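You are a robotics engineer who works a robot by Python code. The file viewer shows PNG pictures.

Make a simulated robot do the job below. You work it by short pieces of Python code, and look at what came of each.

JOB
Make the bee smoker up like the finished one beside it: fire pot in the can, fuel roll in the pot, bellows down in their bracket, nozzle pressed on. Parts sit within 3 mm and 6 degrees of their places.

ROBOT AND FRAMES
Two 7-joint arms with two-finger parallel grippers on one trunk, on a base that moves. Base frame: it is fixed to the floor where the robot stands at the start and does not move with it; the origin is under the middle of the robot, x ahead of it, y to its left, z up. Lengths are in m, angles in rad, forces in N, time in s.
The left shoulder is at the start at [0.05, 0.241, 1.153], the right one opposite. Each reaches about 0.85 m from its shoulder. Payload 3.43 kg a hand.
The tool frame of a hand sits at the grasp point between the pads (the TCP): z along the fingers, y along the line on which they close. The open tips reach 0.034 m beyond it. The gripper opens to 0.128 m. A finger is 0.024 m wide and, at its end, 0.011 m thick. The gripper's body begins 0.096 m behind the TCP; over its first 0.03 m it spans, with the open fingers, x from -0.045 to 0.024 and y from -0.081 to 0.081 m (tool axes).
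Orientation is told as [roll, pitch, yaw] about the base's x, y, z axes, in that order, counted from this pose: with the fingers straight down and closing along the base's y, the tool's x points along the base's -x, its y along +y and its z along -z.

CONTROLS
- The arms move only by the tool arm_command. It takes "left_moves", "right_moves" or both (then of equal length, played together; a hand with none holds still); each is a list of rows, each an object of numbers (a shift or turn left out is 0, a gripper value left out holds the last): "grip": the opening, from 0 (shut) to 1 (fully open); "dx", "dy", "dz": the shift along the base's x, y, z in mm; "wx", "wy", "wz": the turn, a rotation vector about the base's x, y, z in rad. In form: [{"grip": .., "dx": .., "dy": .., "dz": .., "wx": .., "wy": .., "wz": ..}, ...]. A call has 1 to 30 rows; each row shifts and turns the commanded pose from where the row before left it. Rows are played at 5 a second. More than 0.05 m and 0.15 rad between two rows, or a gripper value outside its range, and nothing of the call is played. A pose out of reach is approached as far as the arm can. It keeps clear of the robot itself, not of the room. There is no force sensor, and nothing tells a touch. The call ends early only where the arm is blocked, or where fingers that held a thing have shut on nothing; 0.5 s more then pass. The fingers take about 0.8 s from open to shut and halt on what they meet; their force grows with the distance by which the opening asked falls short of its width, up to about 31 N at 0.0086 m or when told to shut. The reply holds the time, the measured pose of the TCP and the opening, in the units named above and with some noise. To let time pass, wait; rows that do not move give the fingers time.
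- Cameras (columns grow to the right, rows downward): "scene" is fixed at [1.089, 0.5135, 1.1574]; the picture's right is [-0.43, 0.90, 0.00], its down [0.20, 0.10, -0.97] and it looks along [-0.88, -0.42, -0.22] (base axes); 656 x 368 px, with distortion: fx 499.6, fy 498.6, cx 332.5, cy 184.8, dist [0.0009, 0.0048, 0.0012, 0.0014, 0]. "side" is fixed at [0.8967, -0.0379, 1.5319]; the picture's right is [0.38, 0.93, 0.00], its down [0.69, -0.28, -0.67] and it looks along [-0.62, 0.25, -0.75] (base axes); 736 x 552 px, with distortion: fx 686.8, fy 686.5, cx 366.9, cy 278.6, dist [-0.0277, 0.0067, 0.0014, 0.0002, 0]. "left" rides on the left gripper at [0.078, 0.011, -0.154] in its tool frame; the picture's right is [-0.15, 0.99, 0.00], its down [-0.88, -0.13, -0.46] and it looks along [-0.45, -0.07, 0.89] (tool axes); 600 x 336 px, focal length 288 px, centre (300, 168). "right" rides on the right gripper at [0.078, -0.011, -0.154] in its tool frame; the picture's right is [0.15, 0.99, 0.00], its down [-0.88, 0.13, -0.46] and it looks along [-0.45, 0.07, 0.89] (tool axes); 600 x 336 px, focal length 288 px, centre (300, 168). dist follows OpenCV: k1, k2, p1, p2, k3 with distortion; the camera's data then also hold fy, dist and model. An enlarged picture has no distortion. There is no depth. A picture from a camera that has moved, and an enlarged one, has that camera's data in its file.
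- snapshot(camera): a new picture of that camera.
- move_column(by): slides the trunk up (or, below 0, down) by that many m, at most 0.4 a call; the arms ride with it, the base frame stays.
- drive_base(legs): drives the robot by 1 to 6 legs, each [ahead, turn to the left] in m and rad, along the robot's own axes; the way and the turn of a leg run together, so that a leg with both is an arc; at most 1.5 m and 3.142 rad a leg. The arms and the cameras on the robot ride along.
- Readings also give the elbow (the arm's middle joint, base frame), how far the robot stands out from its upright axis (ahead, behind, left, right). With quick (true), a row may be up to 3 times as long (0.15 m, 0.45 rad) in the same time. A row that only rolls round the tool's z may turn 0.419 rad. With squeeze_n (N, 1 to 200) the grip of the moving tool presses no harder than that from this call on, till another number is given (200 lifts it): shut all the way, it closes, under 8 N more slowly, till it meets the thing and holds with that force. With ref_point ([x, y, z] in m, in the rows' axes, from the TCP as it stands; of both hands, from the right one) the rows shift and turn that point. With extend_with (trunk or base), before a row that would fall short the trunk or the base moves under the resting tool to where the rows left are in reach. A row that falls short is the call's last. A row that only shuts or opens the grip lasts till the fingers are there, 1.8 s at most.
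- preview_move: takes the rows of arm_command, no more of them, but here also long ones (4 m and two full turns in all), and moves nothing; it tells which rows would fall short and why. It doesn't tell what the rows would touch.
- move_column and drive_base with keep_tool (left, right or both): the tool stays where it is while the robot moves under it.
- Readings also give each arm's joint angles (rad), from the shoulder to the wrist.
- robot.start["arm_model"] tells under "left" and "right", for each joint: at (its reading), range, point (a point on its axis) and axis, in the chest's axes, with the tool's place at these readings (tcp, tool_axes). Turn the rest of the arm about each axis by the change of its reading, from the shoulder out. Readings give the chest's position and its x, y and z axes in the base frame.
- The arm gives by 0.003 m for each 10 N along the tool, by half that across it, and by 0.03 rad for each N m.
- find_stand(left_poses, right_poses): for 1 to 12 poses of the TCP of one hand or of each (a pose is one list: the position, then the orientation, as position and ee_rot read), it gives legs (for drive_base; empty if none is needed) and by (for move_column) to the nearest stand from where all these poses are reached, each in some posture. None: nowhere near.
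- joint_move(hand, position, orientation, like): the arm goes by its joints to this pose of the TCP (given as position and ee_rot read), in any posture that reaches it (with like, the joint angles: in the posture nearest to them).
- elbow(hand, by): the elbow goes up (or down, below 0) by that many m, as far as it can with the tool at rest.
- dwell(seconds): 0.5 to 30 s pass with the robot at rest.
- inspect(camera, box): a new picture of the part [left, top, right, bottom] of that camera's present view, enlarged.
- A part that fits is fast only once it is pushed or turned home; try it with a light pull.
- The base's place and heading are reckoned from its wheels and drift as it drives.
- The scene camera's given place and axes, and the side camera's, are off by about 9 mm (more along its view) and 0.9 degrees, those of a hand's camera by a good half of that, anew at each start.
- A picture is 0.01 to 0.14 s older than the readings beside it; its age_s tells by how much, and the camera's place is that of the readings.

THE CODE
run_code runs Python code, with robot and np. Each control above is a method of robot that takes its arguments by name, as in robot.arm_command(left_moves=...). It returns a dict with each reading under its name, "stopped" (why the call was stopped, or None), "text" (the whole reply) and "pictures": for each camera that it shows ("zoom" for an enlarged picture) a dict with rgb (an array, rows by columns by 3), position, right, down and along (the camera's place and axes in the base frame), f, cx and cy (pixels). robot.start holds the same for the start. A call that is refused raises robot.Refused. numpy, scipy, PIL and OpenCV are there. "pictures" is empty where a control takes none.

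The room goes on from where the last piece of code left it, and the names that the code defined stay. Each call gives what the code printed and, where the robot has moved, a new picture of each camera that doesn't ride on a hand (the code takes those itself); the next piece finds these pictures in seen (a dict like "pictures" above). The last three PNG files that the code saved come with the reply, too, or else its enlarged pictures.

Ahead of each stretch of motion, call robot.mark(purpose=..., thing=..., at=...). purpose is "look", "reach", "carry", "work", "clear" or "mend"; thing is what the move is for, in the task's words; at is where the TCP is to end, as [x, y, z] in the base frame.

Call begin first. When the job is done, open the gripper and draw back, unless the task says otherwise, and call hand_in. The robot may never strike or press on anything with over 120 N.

Request:
begin()

```text
The code runs in /workdir/runs/start0.
clock: 0.0
left_position: [0.4614, 0.3888, 1.1439]
left_ee_rot: [0.0, -0.001, 0.001]
left_opening: 0.1282
left_joint angles: [-0.501, 2.332, 0.635, 1.4, 2.215, -1.665, 0.286]
left_elbow: [0.1706, 0.4573, 1.3401]
right_position: [0.3723, -0.0221, 1.1645]
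right_ee_rot: [0.001, 0.001, -0.001]
right_opening: 0.128
right_joint angles: [1.925, 0.215, -1.182, 1.562, -1.192, 2.011, -1.637]
right_elbow: [0.3353, -0.2891, 1.2651]
trunk travel left (down, up): [-0.324, 0.077]
robot x, y, heading: [0.0026, 0.0002, 0.0]
stands out: [0.506, 0.28, 0.528, 0.354]
chest position: [0.0003, -0.0006, 1.1538]
chest axes: [[1.0, 0.0, 0.0], [0.0, 1.0, 0.0], [0.0, 0.0, 1.0]]
at 0 s; pictures: scene, side
```

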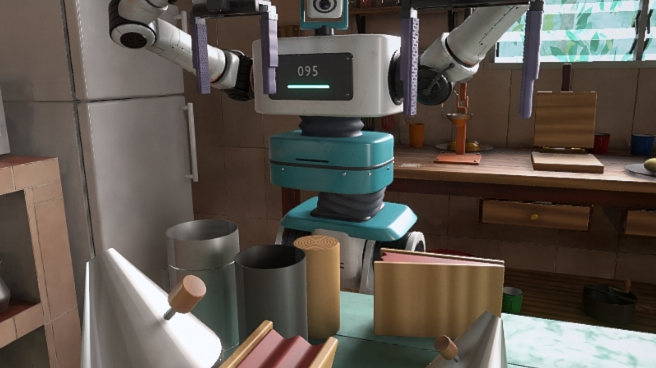

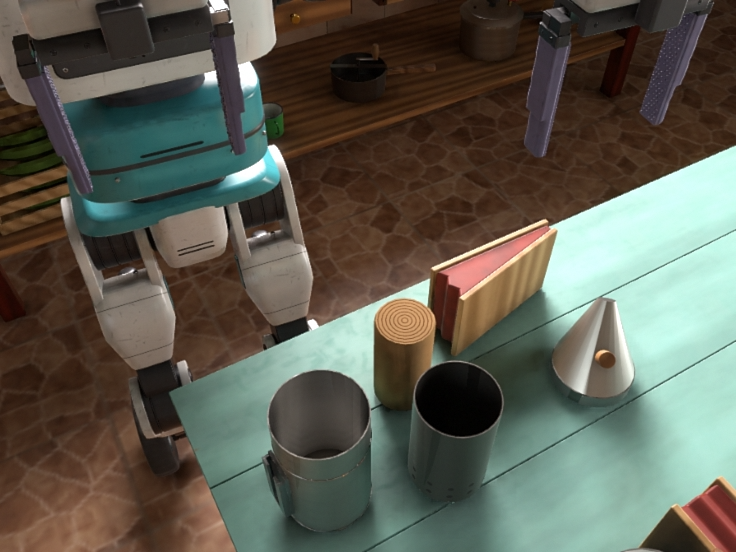

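```python
import json
from PIL import Image
print(robot.start.keys())
print(robot.start["arm_model"])
def save(p,name,scale=1):
    im=Image.fromarray(np.asarray(p['rgb']).astype(np.uint8))
    if scale!=1: im=im.resize((int(im.width*scale),int(im.height*scale)),Image.LANCZOS)
    im.save(name)
S={}
for c in ['left','right','side','scene']:
    r=robot.snapshot(camera=c)
    S[c]=r['pictures'][c]
    print({k:v for k,v in S[c].items() if k!='rgb'})
save(S['left'],'l0.png',2);save(S['right'],'r0.png',2);save(S['scene'],'sc0.png',2)
```

```text
dict_keys(['stopped', 'text', 'clock', 'left_position', 'left_ee_rot', 'left_opening', 'left_joint angles', 'left_elbow', 'right_position', 'right_ee_rot', 'right_opening', 'right_joint angles', 'right_elbow', 'trunk travel left (down, up)', 'robot x, y, heading', 'stands out', 'chest position', 'chest axes', 'pictures', 'arm_model'])
{'left': {'at': [-0.50021, 2.33159, 0.636, 1.40045, 2.21447, -1.66487, 0.28693], 'range': [[-1.15192, 2.96706], [-0.40143, 2.56563], [-2.56563, 2.56563], [0.03491, 2.51327], [-2.86234, 2.86234], [-2.00713, 2.00713], [-3.00197, 3.00197]], 'point': [[0.05, 0.1768, 0.0], [0.05, 0.2412, 0.0], [0.0808, 0.3085, 0.0563], [0.1707, 0.4575, 0.1874], [0.2659, 0.4462, 0.2084], [0.4607, 0.3889, 0.2277], [0.4607, 0.3889, 0.1727]], 'axis': [[0.0, -1.0, 0.0], [0.8775, 0.0, -0.4795], [-0.3307, -0.7243, -0.6051], [0.2419, 0.5547, -0.7961], [-0.9551, 0.2809, -0.0945], [-0.2821, -0.9594, -0.0002], [-0.0005, -0.0001, 1.0]], 'slides': [False, False, False, False, False, False, False], 'tcp': [0.4608, 0.3889, -0.0083], 'tool_axes': [[-1.0, -0.0009, -0.0005], [-0.0009, 1.0, 0.0001], [0.0005, 0.0001, -1.0]]}, 'right': {'at': [1.92457, 0.21398, -1.18141, 1.56277, -1.19171, 2.00992, -1.63694], 'range': [[-1.15192, 2.96706], [-0.40143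, 2.56563], [-2.56563, 2.56563], [0.03491, 2.51327], [-2.86234, 2.86234], [-2.00713, 2.00713], [-3.00197, 3.00197]], 'point': [[0.05, -0.1767, 0.0], [0.05, -0.2411, 0.0], [0.1353, -0.2609, 0.0315], [0.3352, -0.2889, 0.1134], [0.3593, -0.2066, 0.1611], [0.3716, -0.0226, 0.2482], [0.3716, -0.0225, 0.1932]], 'axis': [[0.0, -1.0, 0.0], [0.3464, 0.0, -0.9381], [0.9167, -0.2123, 0.3385], [-0.3961, -0.3709, 0.84], [0.0601, 0.9024, 0.4268], [-0.9978, 0.0667, -0.0005], [0.0006, 0.0017, -1.0]], 'slides': [False, False, False, False, False, False, False], 'tcp': [0.3717, -0.0222, 0.0122], 'tool_axes': [[-1.0, 0.0006, -0.0006], [0.0006, 1.0, 0.0017], [0.0006, 0.0017, -1.0]]}}
{'position': array([0.3833, 0.4012, 1.2987]), 'right': array([ 0.1455,  0.9893, -0.    ]), 'down': array([ 0.8805, -0.1294,  0.4559]), 'along': array([ 0.4511, -0.0663, -0.89  ]), 'f': 288.1, 'cx': 300.0, 'cy': 168.0, 'age_s': 0.026}
{'position': array([ 0.2941, -0.0333,  1.3193]), 'right': array([-0.147 ,  0.9891,  0.0018]), 'down': array([0.8803, 0.1299, 0.4562]), 'along': array([ 0.451 ,  0.0687, -0.8899]), 'f': 288.1, 'cx': 300.0, 'cy': 168.0, 'age_s': 0.04}
{'position': array([ 0.8967, -0.0379,  1.5319]), 'right': array([0.3777, 0.9259, 0.    ]), 'down': array([ 0.6899, -0.2814, -0.6669]), 'along': array([-0.6175,  0.2519, -0.7451]), 'f': 686.8, 'cx': 366.9, 'cy': 278.6, 'fy': 686.5, 'dist': array([-0.0277,  0.0067,  0.0014,  0.0002,  0.    ]), 'model': 'radial', 'age_s': 0.044}
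{'position': array([1.089 , 0.5135, 1.1574]), 'right': array([-0.4332,  0.9013,  0.    ]), 'down': array([ 0.2011,  0.0966, -0.9748]), 'along': array([-0.8786, -0.4222, -0.2231]), 'f': 499.6, 'cx': 332.5, 'cy': 184.8, 'fy': 498.6, 'dist': array([0.0009, 0.0048, 0.0012, 0.0014, 0.    ]), 'model': 'radial', 'age_s': 0.022}
at 0 s; pictures: l0.png, r0.png, sc0.png
```

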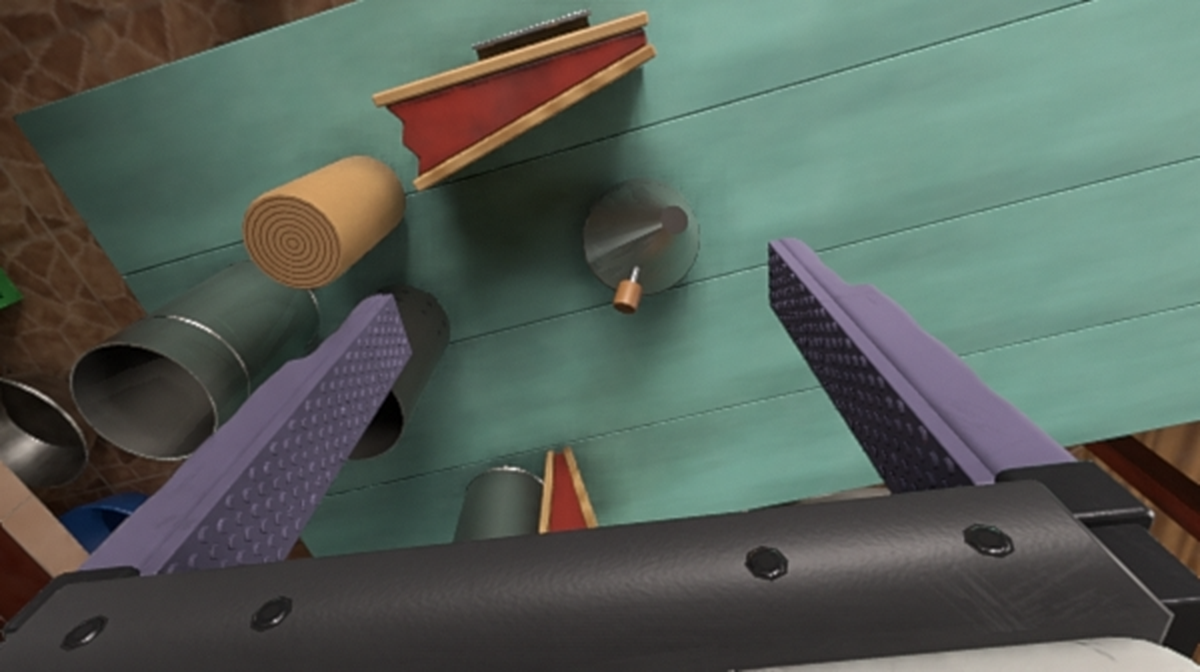

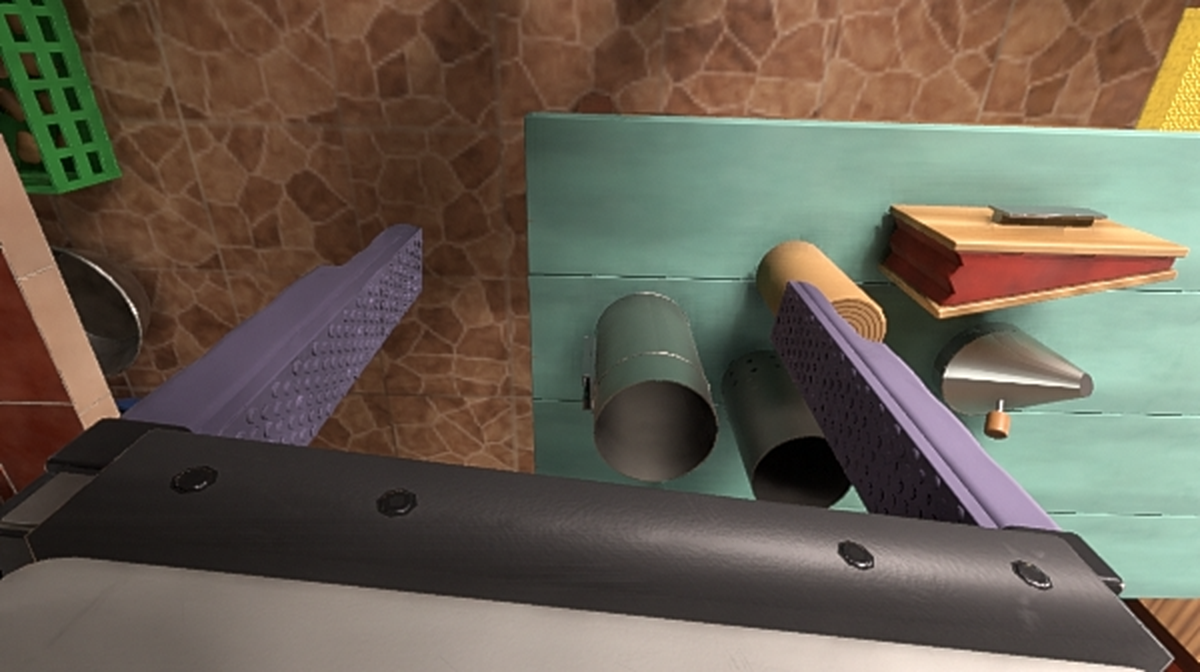

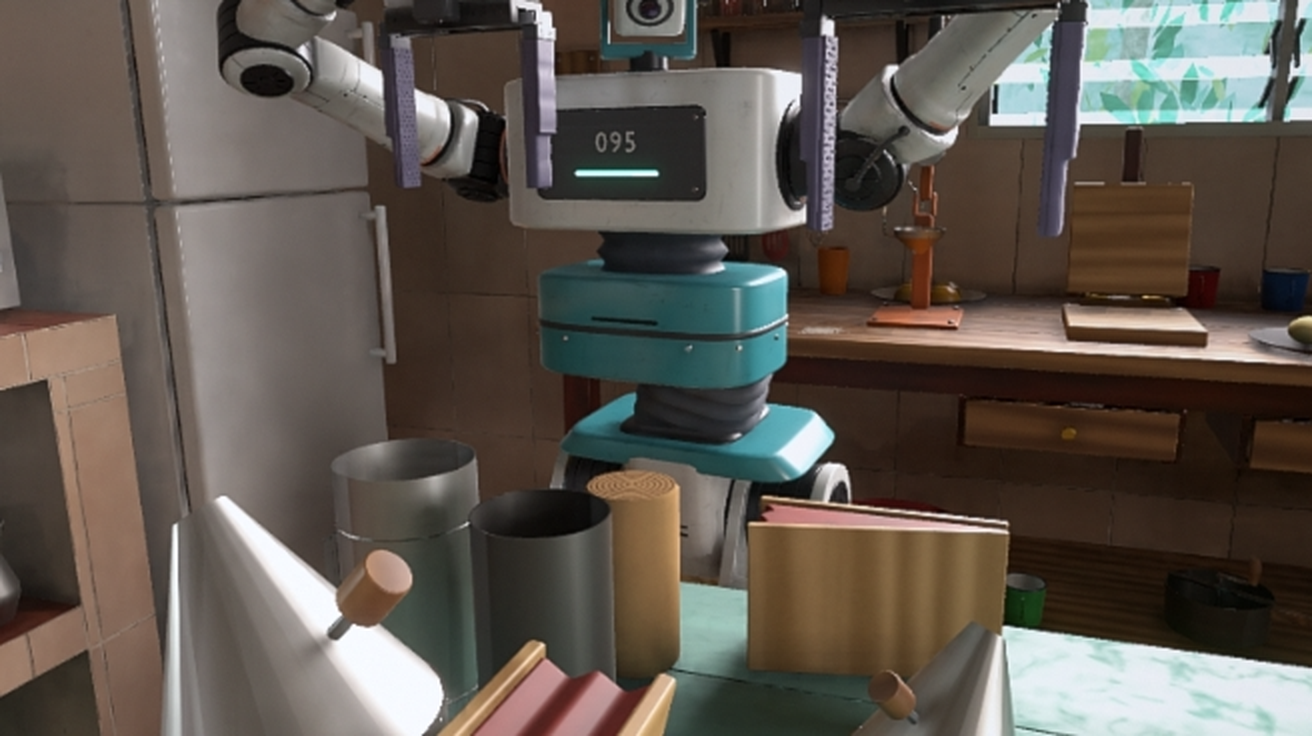

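```python
Z={}
def zoom(cam,box,name):
    r=robot.inspect(camera=cam,box=box)
    p=r['pictures']['zoom']; Z[name]=p
    save(p,name+'.png')
    print(name,p['rgb'].shape,{k:v for k,v in p.items() if k!='rgb'})
    return p
zoom('side',[240,350,400,550],'s_can')
zoom('right',[280,135,370,245],'r_can')
zoom('right',[430,85,600,175],'r_bel')
```

```text
s_can (550, 736, 3) {'position': array([ 0.8967, -0.0379,  1.5319]), 'right': array([0.3777, 0.9259, 0.    ]), 'down': array([ 0.6899, -0.2814, -0.6669]), 'along': array([-0.6175,  0.2519, -0.7451]), 'f': 1880.6, 'cx': 496.9, 'cy': -195.6, 'age_s': 0.044}
r_can (336, 600, 3) {'position': array([ 0.2941, -0.0333,  1.3193]), 'right': array([-0.147 ,  0.9891,  0.0018]), 'down': array([0.8803, 0.1299, 0.4562]), 'along': array([ 0.451 ,  0.0687, -0.8899]), 'f': 880.1, 'cx': 223.6, 'cy': 100.8, 'age_s': 0.04}
r_bel (336, 600, 3) {'position': array([ 0.2941, -0.0333,  1.3193]), 'right': array([-0.147 ,  0.9891,  0.0018]), 'down': array([0.8803, 0.1299, 0.4562]), 'along': array([ 0.451 ,  0.0687, -0.8899]), 'f': 1016.9, 'cx': -458.8, 'cy': 302.1, 'age_s': 0.04}
at 0 s; pictures: s_can.png, r_can.png, r_bel.png
```

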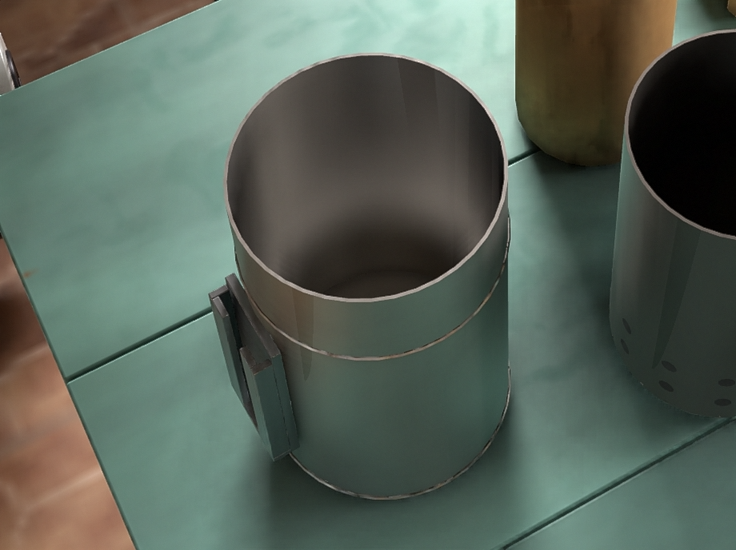

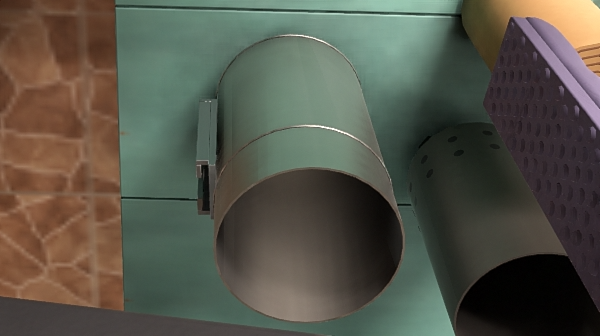

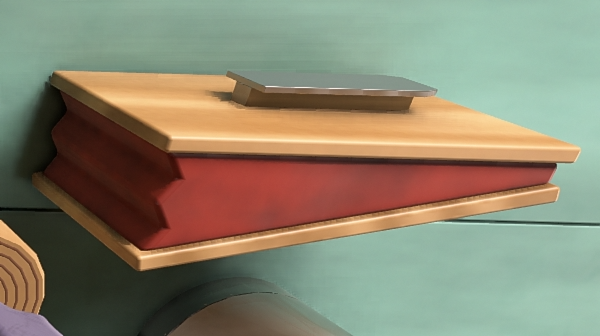

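```python
zoom('left',[175,0,340,105],'l_bel')
zoom('left',[215,210,315,280],'l_fin')
zoom('side',[600,460,736,552],'s_fin')
```

```text
l_bel (336, 600, 3) {'position': array([0.3833, 0.4012, 1.2987]), 'right': array([ 0.1455,  0.9893, -0.    ]), 'down': array([ 0.8805, -0.1294,  0.4559]), 'along': array([ 0.4511, -0.0663, -0.89  ]), 'f': 922.0, 'cx': 436.0, 'cy': 537.6, 'age_s': 0.026}
l_fin (336, 600, 3) {'position': array([0.3833, 0.4012, 1.2987]), 'right': array([ 0.1455,  0.9893, -0.    ]), 'down': array([ 0.8805, -0.1294,  0.4559]), 'along': array([ 0.4511, -0.0663, -0.89  ]), 'f': 1383.0, 'cx': 468.0, 'cy': -201.6, 'age_s': 0.026}
s_fin (550, 736, 3) {'position': array([ 0.8967, -0.0379,  1.5319]), 'right': array([0.3777, 0.9259, 0.    ]), 'down': array([ 0.6899, -0.2814, -0.6669]), 'along': array([-0.6175,  0.2519, -0.7451]), 'f': 3644.8, 'cx': -1242.1, 'cy': -939.7, 'age_s': 0.044}
at 0 s; pictures: l_bel.png, l_fin.png, s_fin.png
```

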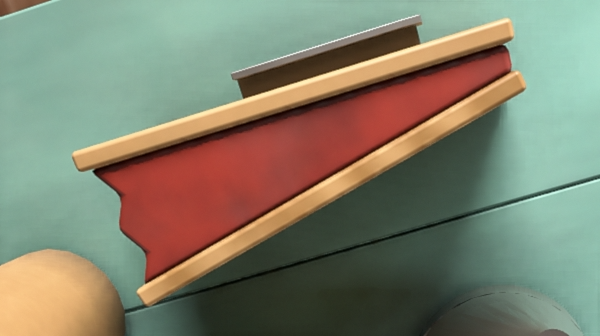

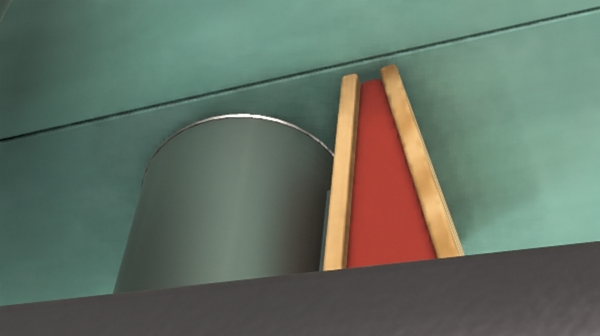

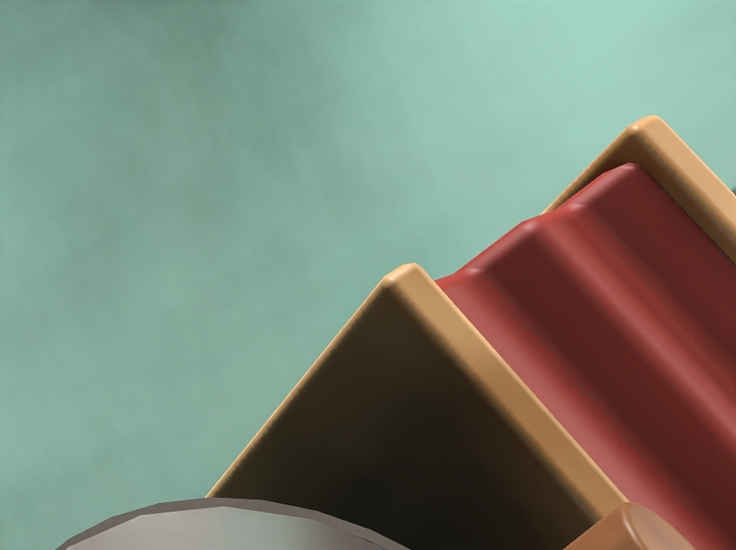

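```python
import cv2
from scipy.optimize import least_squares
from scipy.spatial.transform import Rotation as Rot
def Rc(p): 
    M=np.array([p['right'],p['down'],p['along']],float).T
    u,s,vt=np.linalg.svd(M); return u@vt
def ray(p,u,v):
    fy=p.get('fy',p['f'])
    if 'dist' in p:
        K=np.array([[p['f'],0,p['cx']],[0,fy,p['cy']],[0,0,1]])
        x,y=cv2.undistortPoints(np.array([[[u,v]]],float),K,np.array(p['dist'],float))[0,0]
    else: x,y=(u-p['cx'])/p['f'],(v-p['cy'])/fy
    d=Rc(p)@np.array([x,y,1.]); return np.array(p['position'],float),d/np.linalg.norm(d)
def proj(p,X):
    X=np.atleast_2d(X); q=(X-p['position'])@Rc(p)
    x=q[:,0]/q[:,2];y=q[:,1]/q[:,2]
    if 'dist' in p:
        k1,k2,p1,p2,k3=p['dist'];r2=x*x+y*y;rad=1+k1*r2+k2*r2*r2+k3*r2**3
        x,y=x*rad+2*p1*x*y+p2*(r2+2*x*x),y*rad+p1*(r2+2*y*y)+2*p2*x*y
    return np.c_[p['cx']+p['f']*x,p['cy']+p.get('fy',p['f'])*y]
def tri(obs):
    A=np.zeros((3,3));b=np.zeros(3);rs=[]
    for p,u,v in obs:
        o,d=ray(p,u,v);M=np.eye(3)-np.outer(d,d);A+=M;b+=M@o;rs.append((o,M))
    X=np.linalg.solve(A,b); return X.round(4),[round(1000*float(np.linalg.norm(M@(X-o))),1) for o,M in rs]
def onz(p,u,v,z):
    o,d=ray(p,u,v); return o+d*(z-o[2])/d[2]
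L,R_,SD,SC=S['left'],S['right'],S['side'],S['scene']
print('table corner',tri([(L,8,58),(R_,263,57),(SD,170,392)]))
print('roll top',tri([(L,146,121),(SD,405,320),(SC,316.5,242.5)]))
print('can top',tri([(L,72,200),(R_,328,215),(SD,320,414),(SC,202,229.5)]))
print('pot top',tri([(SD,458,399),(SC,270,257),(R_,402,237)]))
print('nozzle tip',tri([(L,337,109.5),(R_,543,192),(SD,608,298),(SC,493,314)]))
print('knob',tri([(L,313,151),(R_,498,215),(SD,604,359),(SC,443,343)]))
print('bel c1',tri([(Z['l_bel'],73,153),(Z['r_bel'],172,138),(SD,431,268),(SC,381,248)]))
print('bel c2',tri([(Z['l_bel'],510,18),(Z['r_bel'],581,148),(SD,546,220),(SC,504,260)]))
print('bel c3',tri([(Z['l_bel'],147,306),(Z['r_bel'],139,271),(SD,462,297),(SC,374,262)]))
print('bel c4',tri([(Z['l_bel'],526,88),(Z['r_bel'],558,199),(SD,557,230),(SC,504,267)]))
```

```text
table corner (array([ 0.3635, -0.0895,  0.7857]), [4.2, 4.3, 1.5])
roll top (array([0.4691, 0.1839, 0.918 ]), [8.9, 5.2, 9.7])
can top (array([0.5602, 0.0505, 0.9458]), [8.9, 1.4, 2.3, 8.8])
pot top (array([0.5916, 0.1879, 0.9338]), [4.1, 3.9, 3.1])
nozzle tip (array([0.5047, 0.4448, 0.8756]), [7.2, 1.6, 7.5, 6.1])
knob (array([0.5723, 0.3997, 0.861 ]), [6.7, 0.5, 5.7, 6.6])
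bel c1 (array([0.3899, 0.2574, 0.8941]), [7.1, 1.3, 6.1, 8.4])
bel c2 (array([0.3685, 0.4375, 0.8943]), [6.7, 0.1, 5.9, 6.0])
bel c3 (array([0.4518, 0.2695, 0.8963]), [7.5, 0.5, 8.6, 9.4])
bel c4 (array([0.3922, 0.4409, 0.8942]), [7.1, 0.9, 7.1, 6.7])
at 0 s; pictures: none, as the robot has not moved
```

```python
from PIL import ImageDraw
def grid(p,name,step=50,scale=1.5,pts=None,lines=None,showgrid=True):
    im=Image.fromarray(np.asarray(p['rgb']).astype(np.uint8)).convert('RGB')
    im=im.resize((int(im.width*scale),int(im.height*scale)),Image.LANCZOS)
    d=ImageDraw.Draw(im,'RGBA')
    H,W=p['rgb'].shape[:2]
    T=lambda a:(a+0.5)*scale-0.5
    if showgrid:
        for x in range(0,W,step):
            d.line([(T(x),0),(T(x),im.height)],fill=(255,255,0,50));d.text((T(x)+2,0),str(x),fill=(255,255,0,255))
        for y in range(0,H,step):
            d.line([(0,T(y)),(im.width,T(y))],fill=(255,255,0,50));d.text((0,T(y)+1),str(y),fill=(255,255,0,255))
    if pts is not None:
        for u,v in pts:
            d.ellipse([T(u)-1.5,T(v)-1.5,T(u)+1.5,T(v)+1.5],fill=(255,0,0,255))
    if lines is not None:
        for l in lines:
            d.line([(T(u),T(v)) for u,v in l],fill=(0,255,255,200),width=1)
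    if name: im.save(name+'.png')
    return im
def zoom(cam,box,name,g=True):
    r=robot.inspect(camera=cam,box=box)
    p=r['pictures']['zoom']; p['cam']=cam; p['read']={k:v for k,v in r.items() if k not in('pictures','text')}; Z[name]=p
    if g: grid(p,name)
    return p
zoom('side',[510,60,690,180],'s_lf')
zoom('side',[50,90,270,210],'s_rf')
zoom('scene',[390,60,550,135],'c_lf')
print(Z['c_lf']['read'])
```

```text
{'stopped': None, '4.11 times; it has an f, cx and cy of its own': ''}
at 0 s; pictures: s_lf.png, s_rf.png, c_lf.png
```

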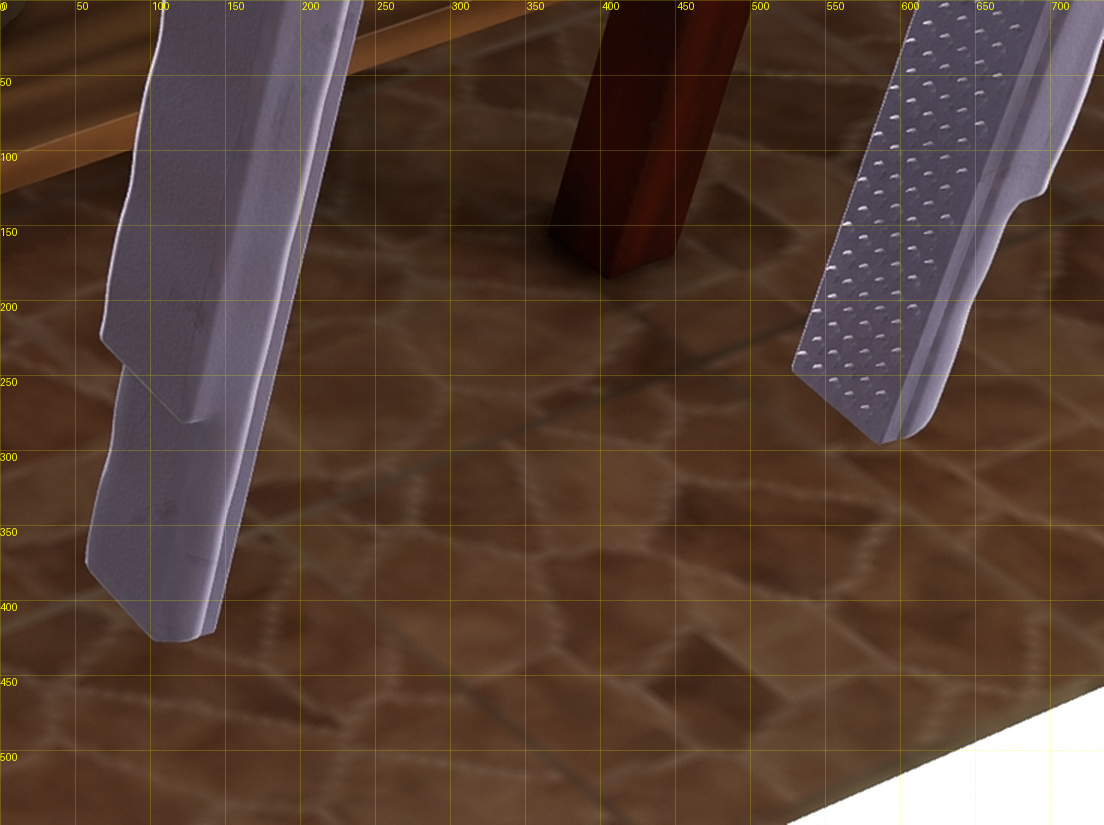

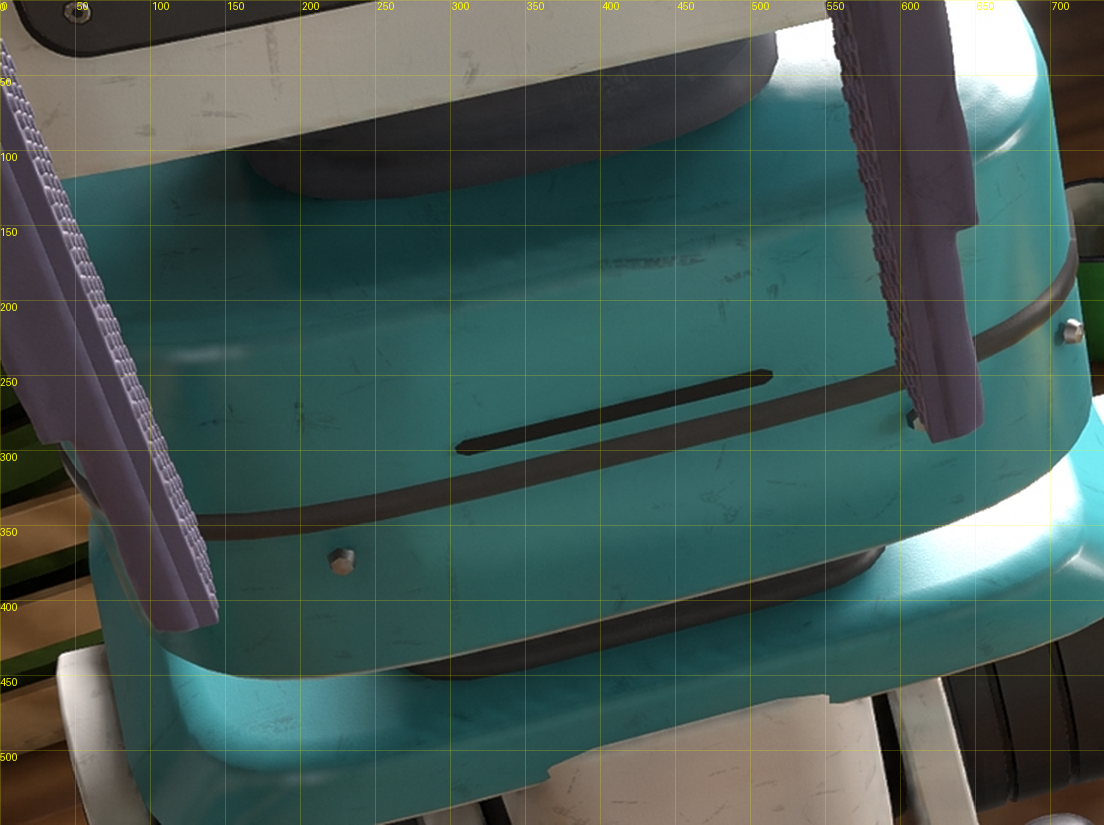

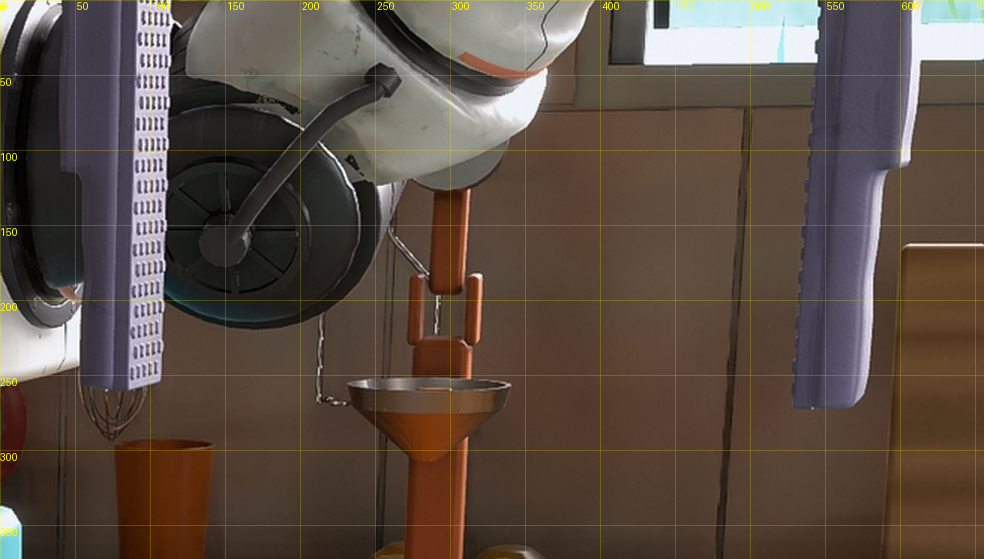

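```python
zoom('scene',[180,40,295,105],'c_rf')
zoom('left',[170,100,420,200],'l_f')
zoom('right',[180,95,420,195],'r_f')
```

```text
at 0 s; pictures: c_rf.png, l_f.png, r_f.png
```

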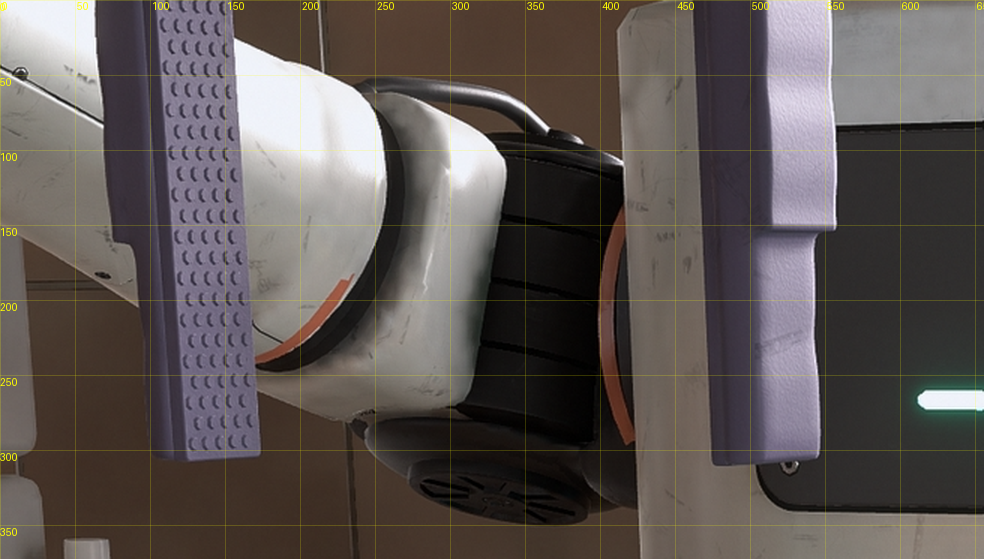

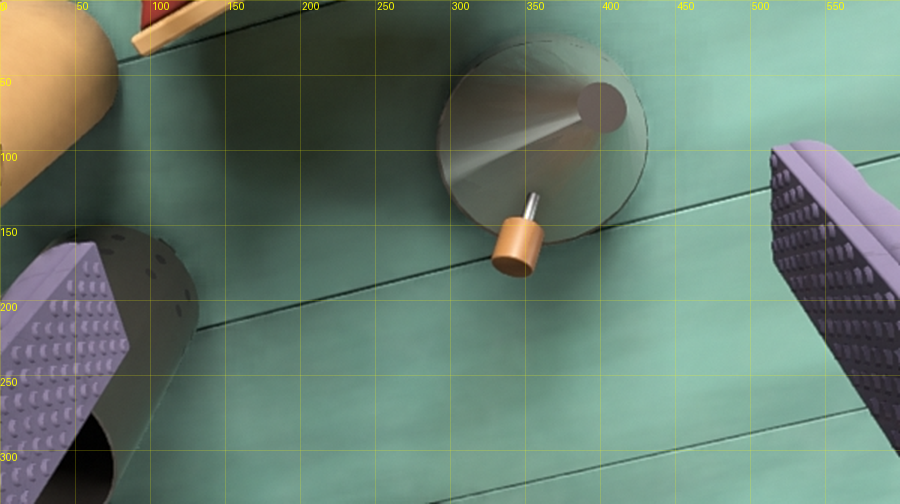

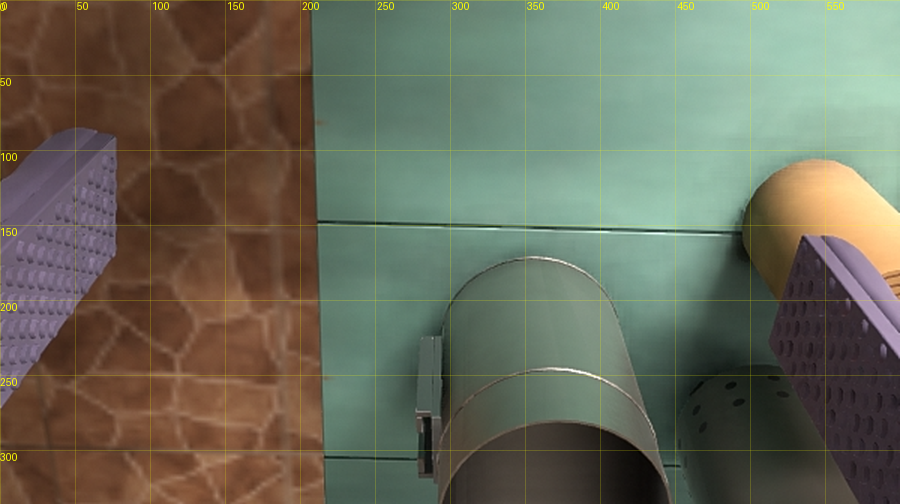

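```python
zoom('side',[410,210,580,360],'s_bel')
zoom('scene',[365,240,515,345],'c_bel')
grid(Z['r_bel'],'r_bel',scale=2)
```

```text
at 0 s; pictures: s_bel.png, c_bel.png, r_bel.png
```

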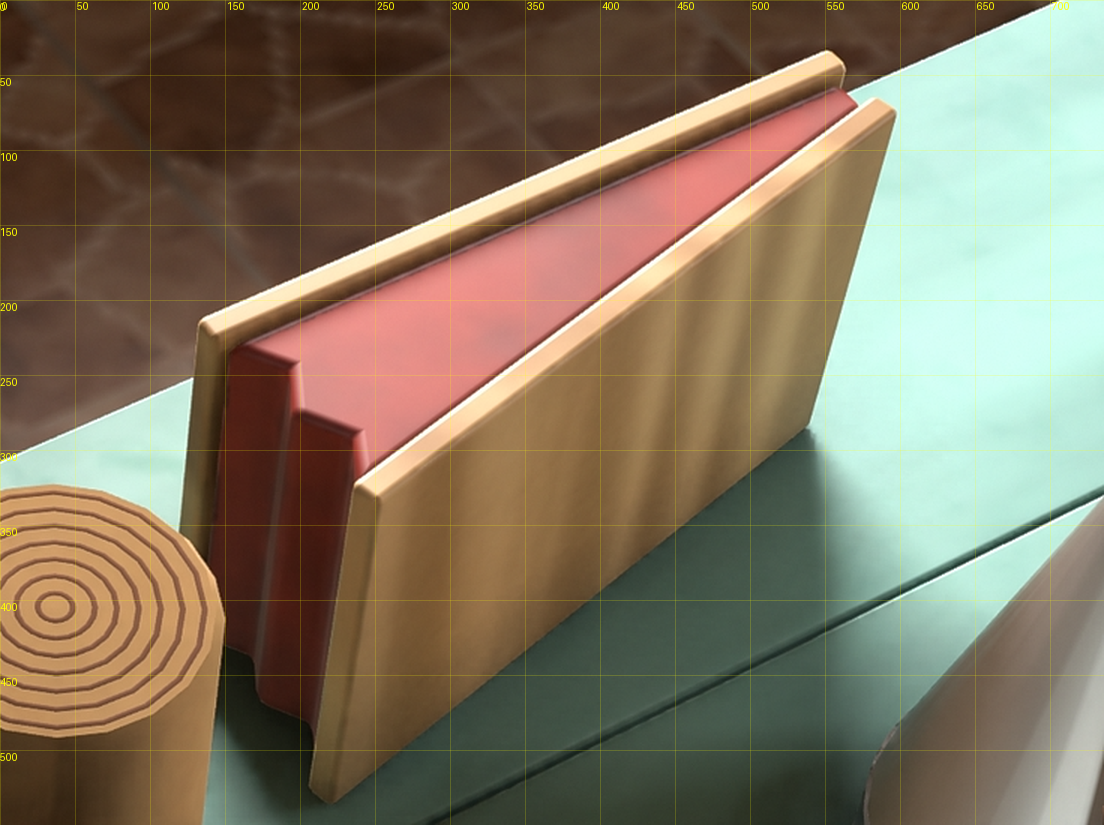

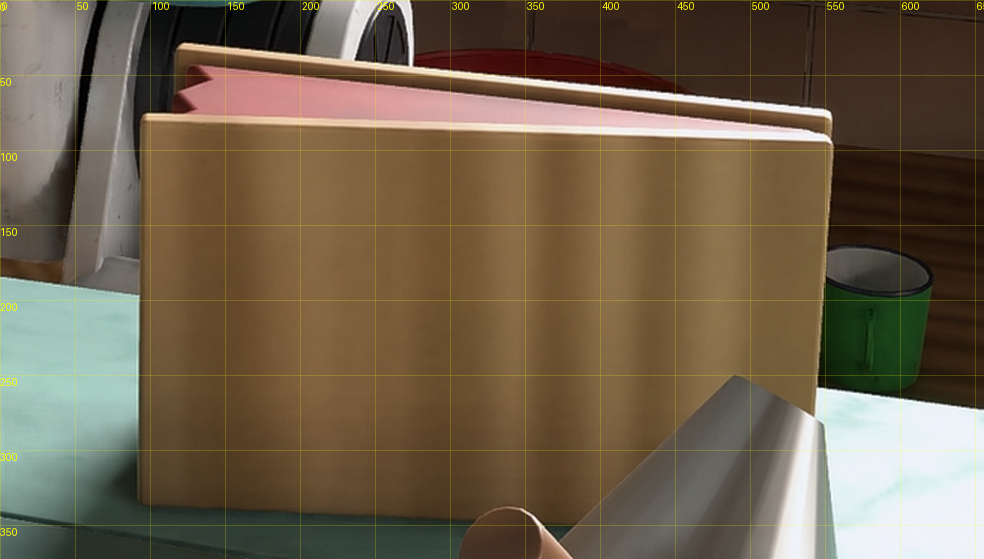

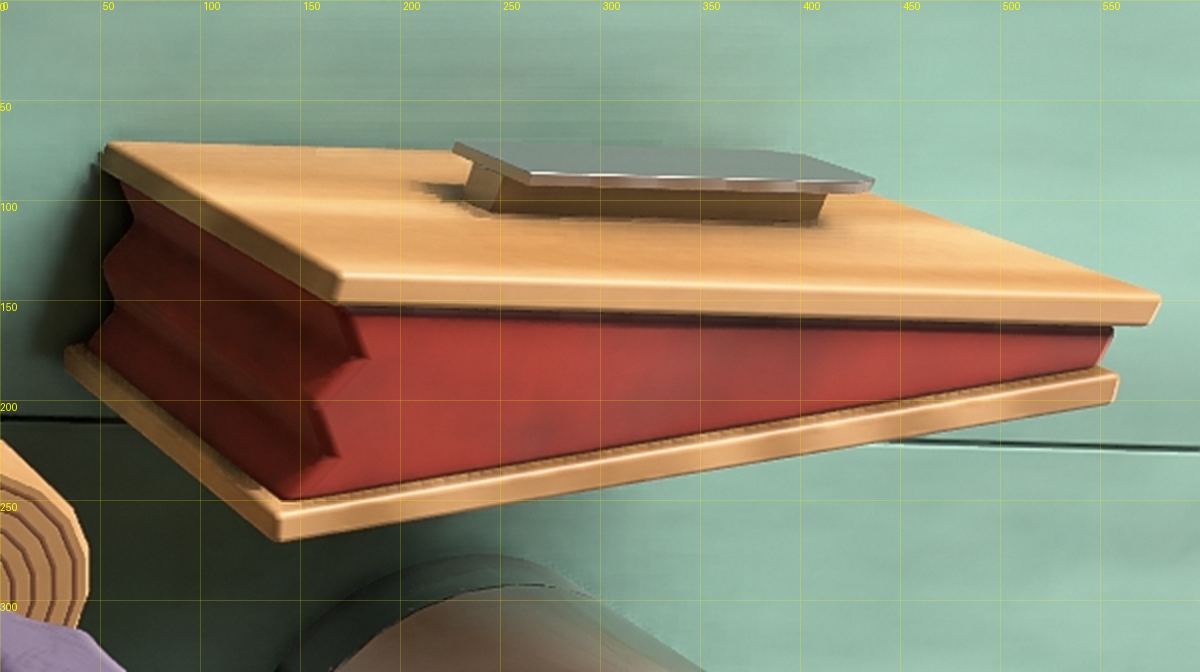

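```python
grid(Z['l_bel'],'l_bel',scale=2)
zoom('side',[360,290,520,510],'s_pot')
zoom('side',[530,285,660,415],'s_noz')
```

```text
at 0 s; pictures: l_bel.png, s_pot.png, s_noz.png
```

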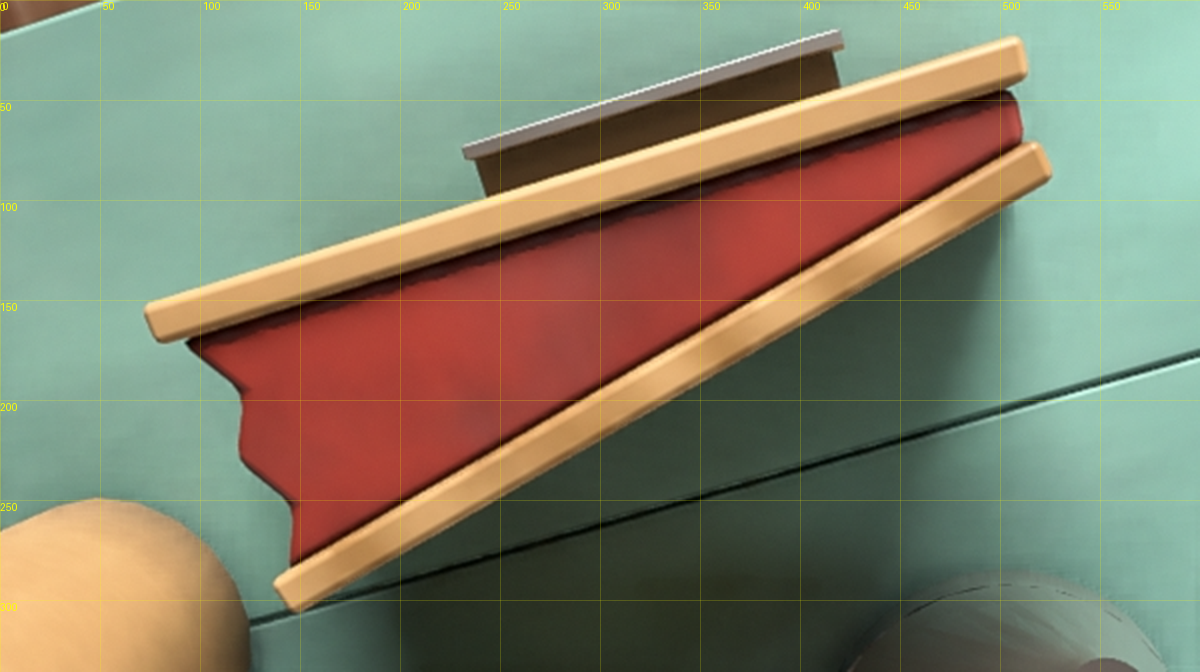

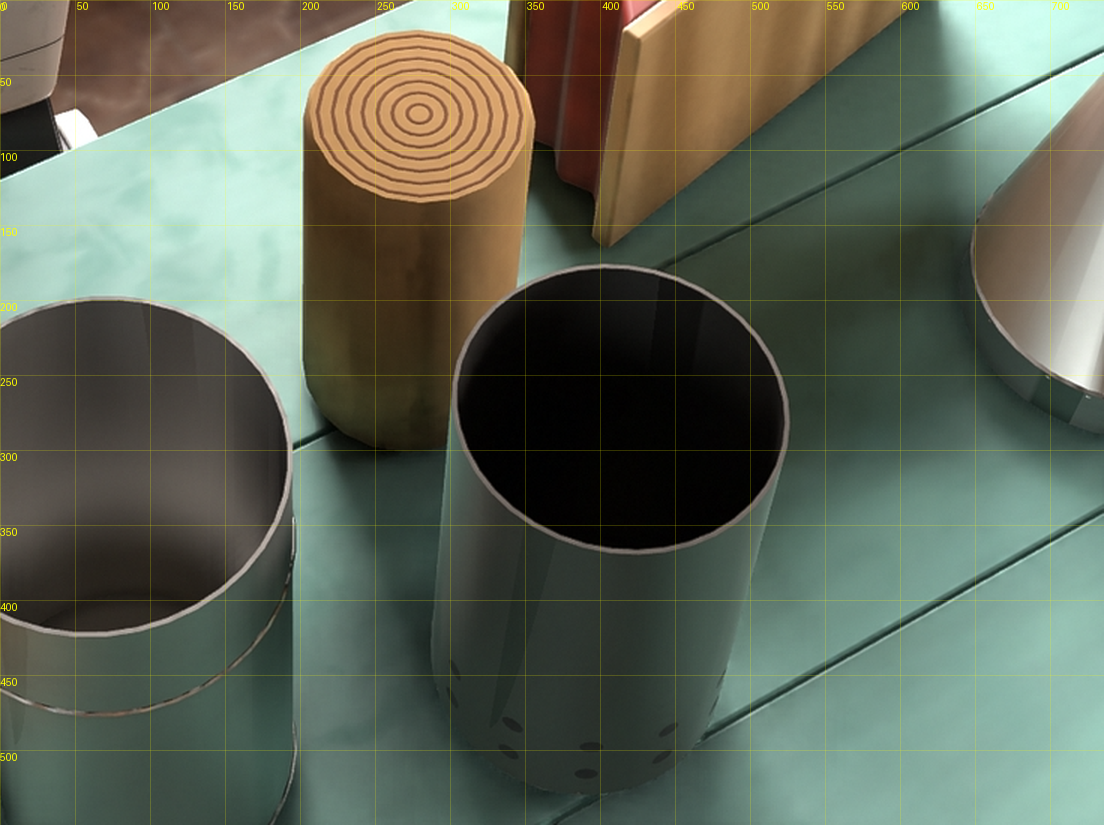

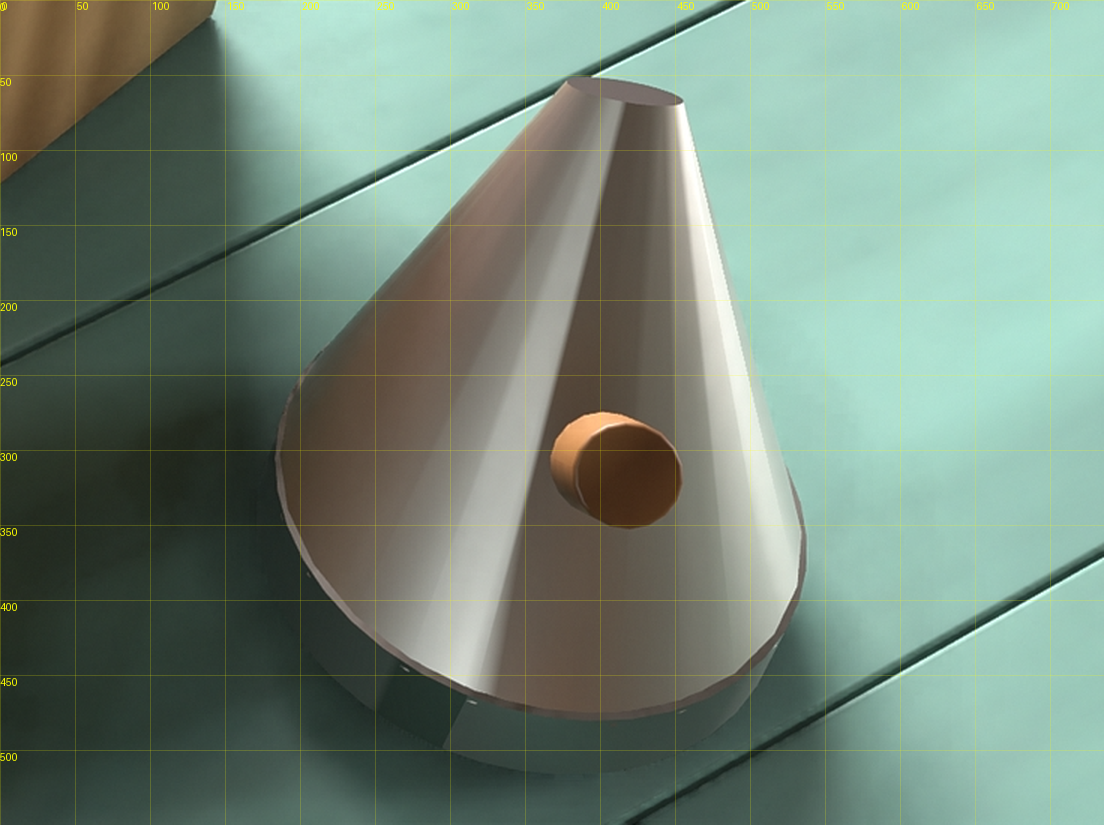

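```python
zoom('left',[20,70,230,240],'l_can')
zoom('scene',[155,210,350,320],'c_can')
zoom('right',[455,155,565,225],'r_noz')
```

```text
at 0 s; pictures: l_can.png, c_can.png, r_noz.png
```

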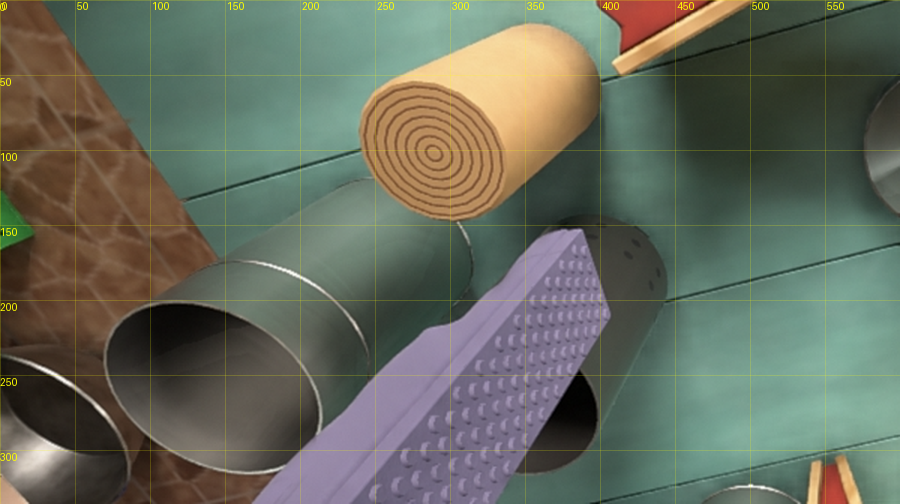

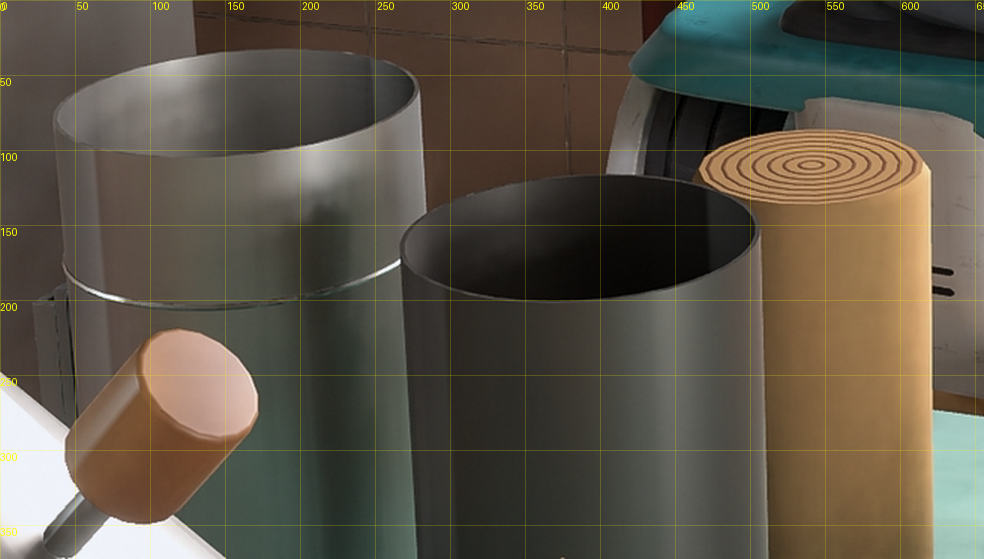

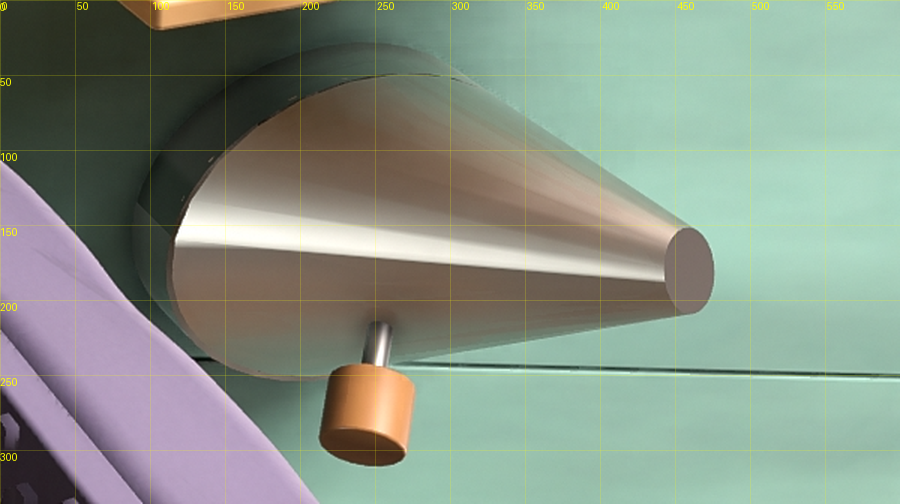

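```python
zoom('side',[240,440,320,532],'s_br')
zoom('right',[270,158,330,214],'r_br')
zoom('scene',[70,235,350,368],'c_fin')
```

```text
at 0 s; pictures: s_br.png, r_br.png, c_fin.png
```

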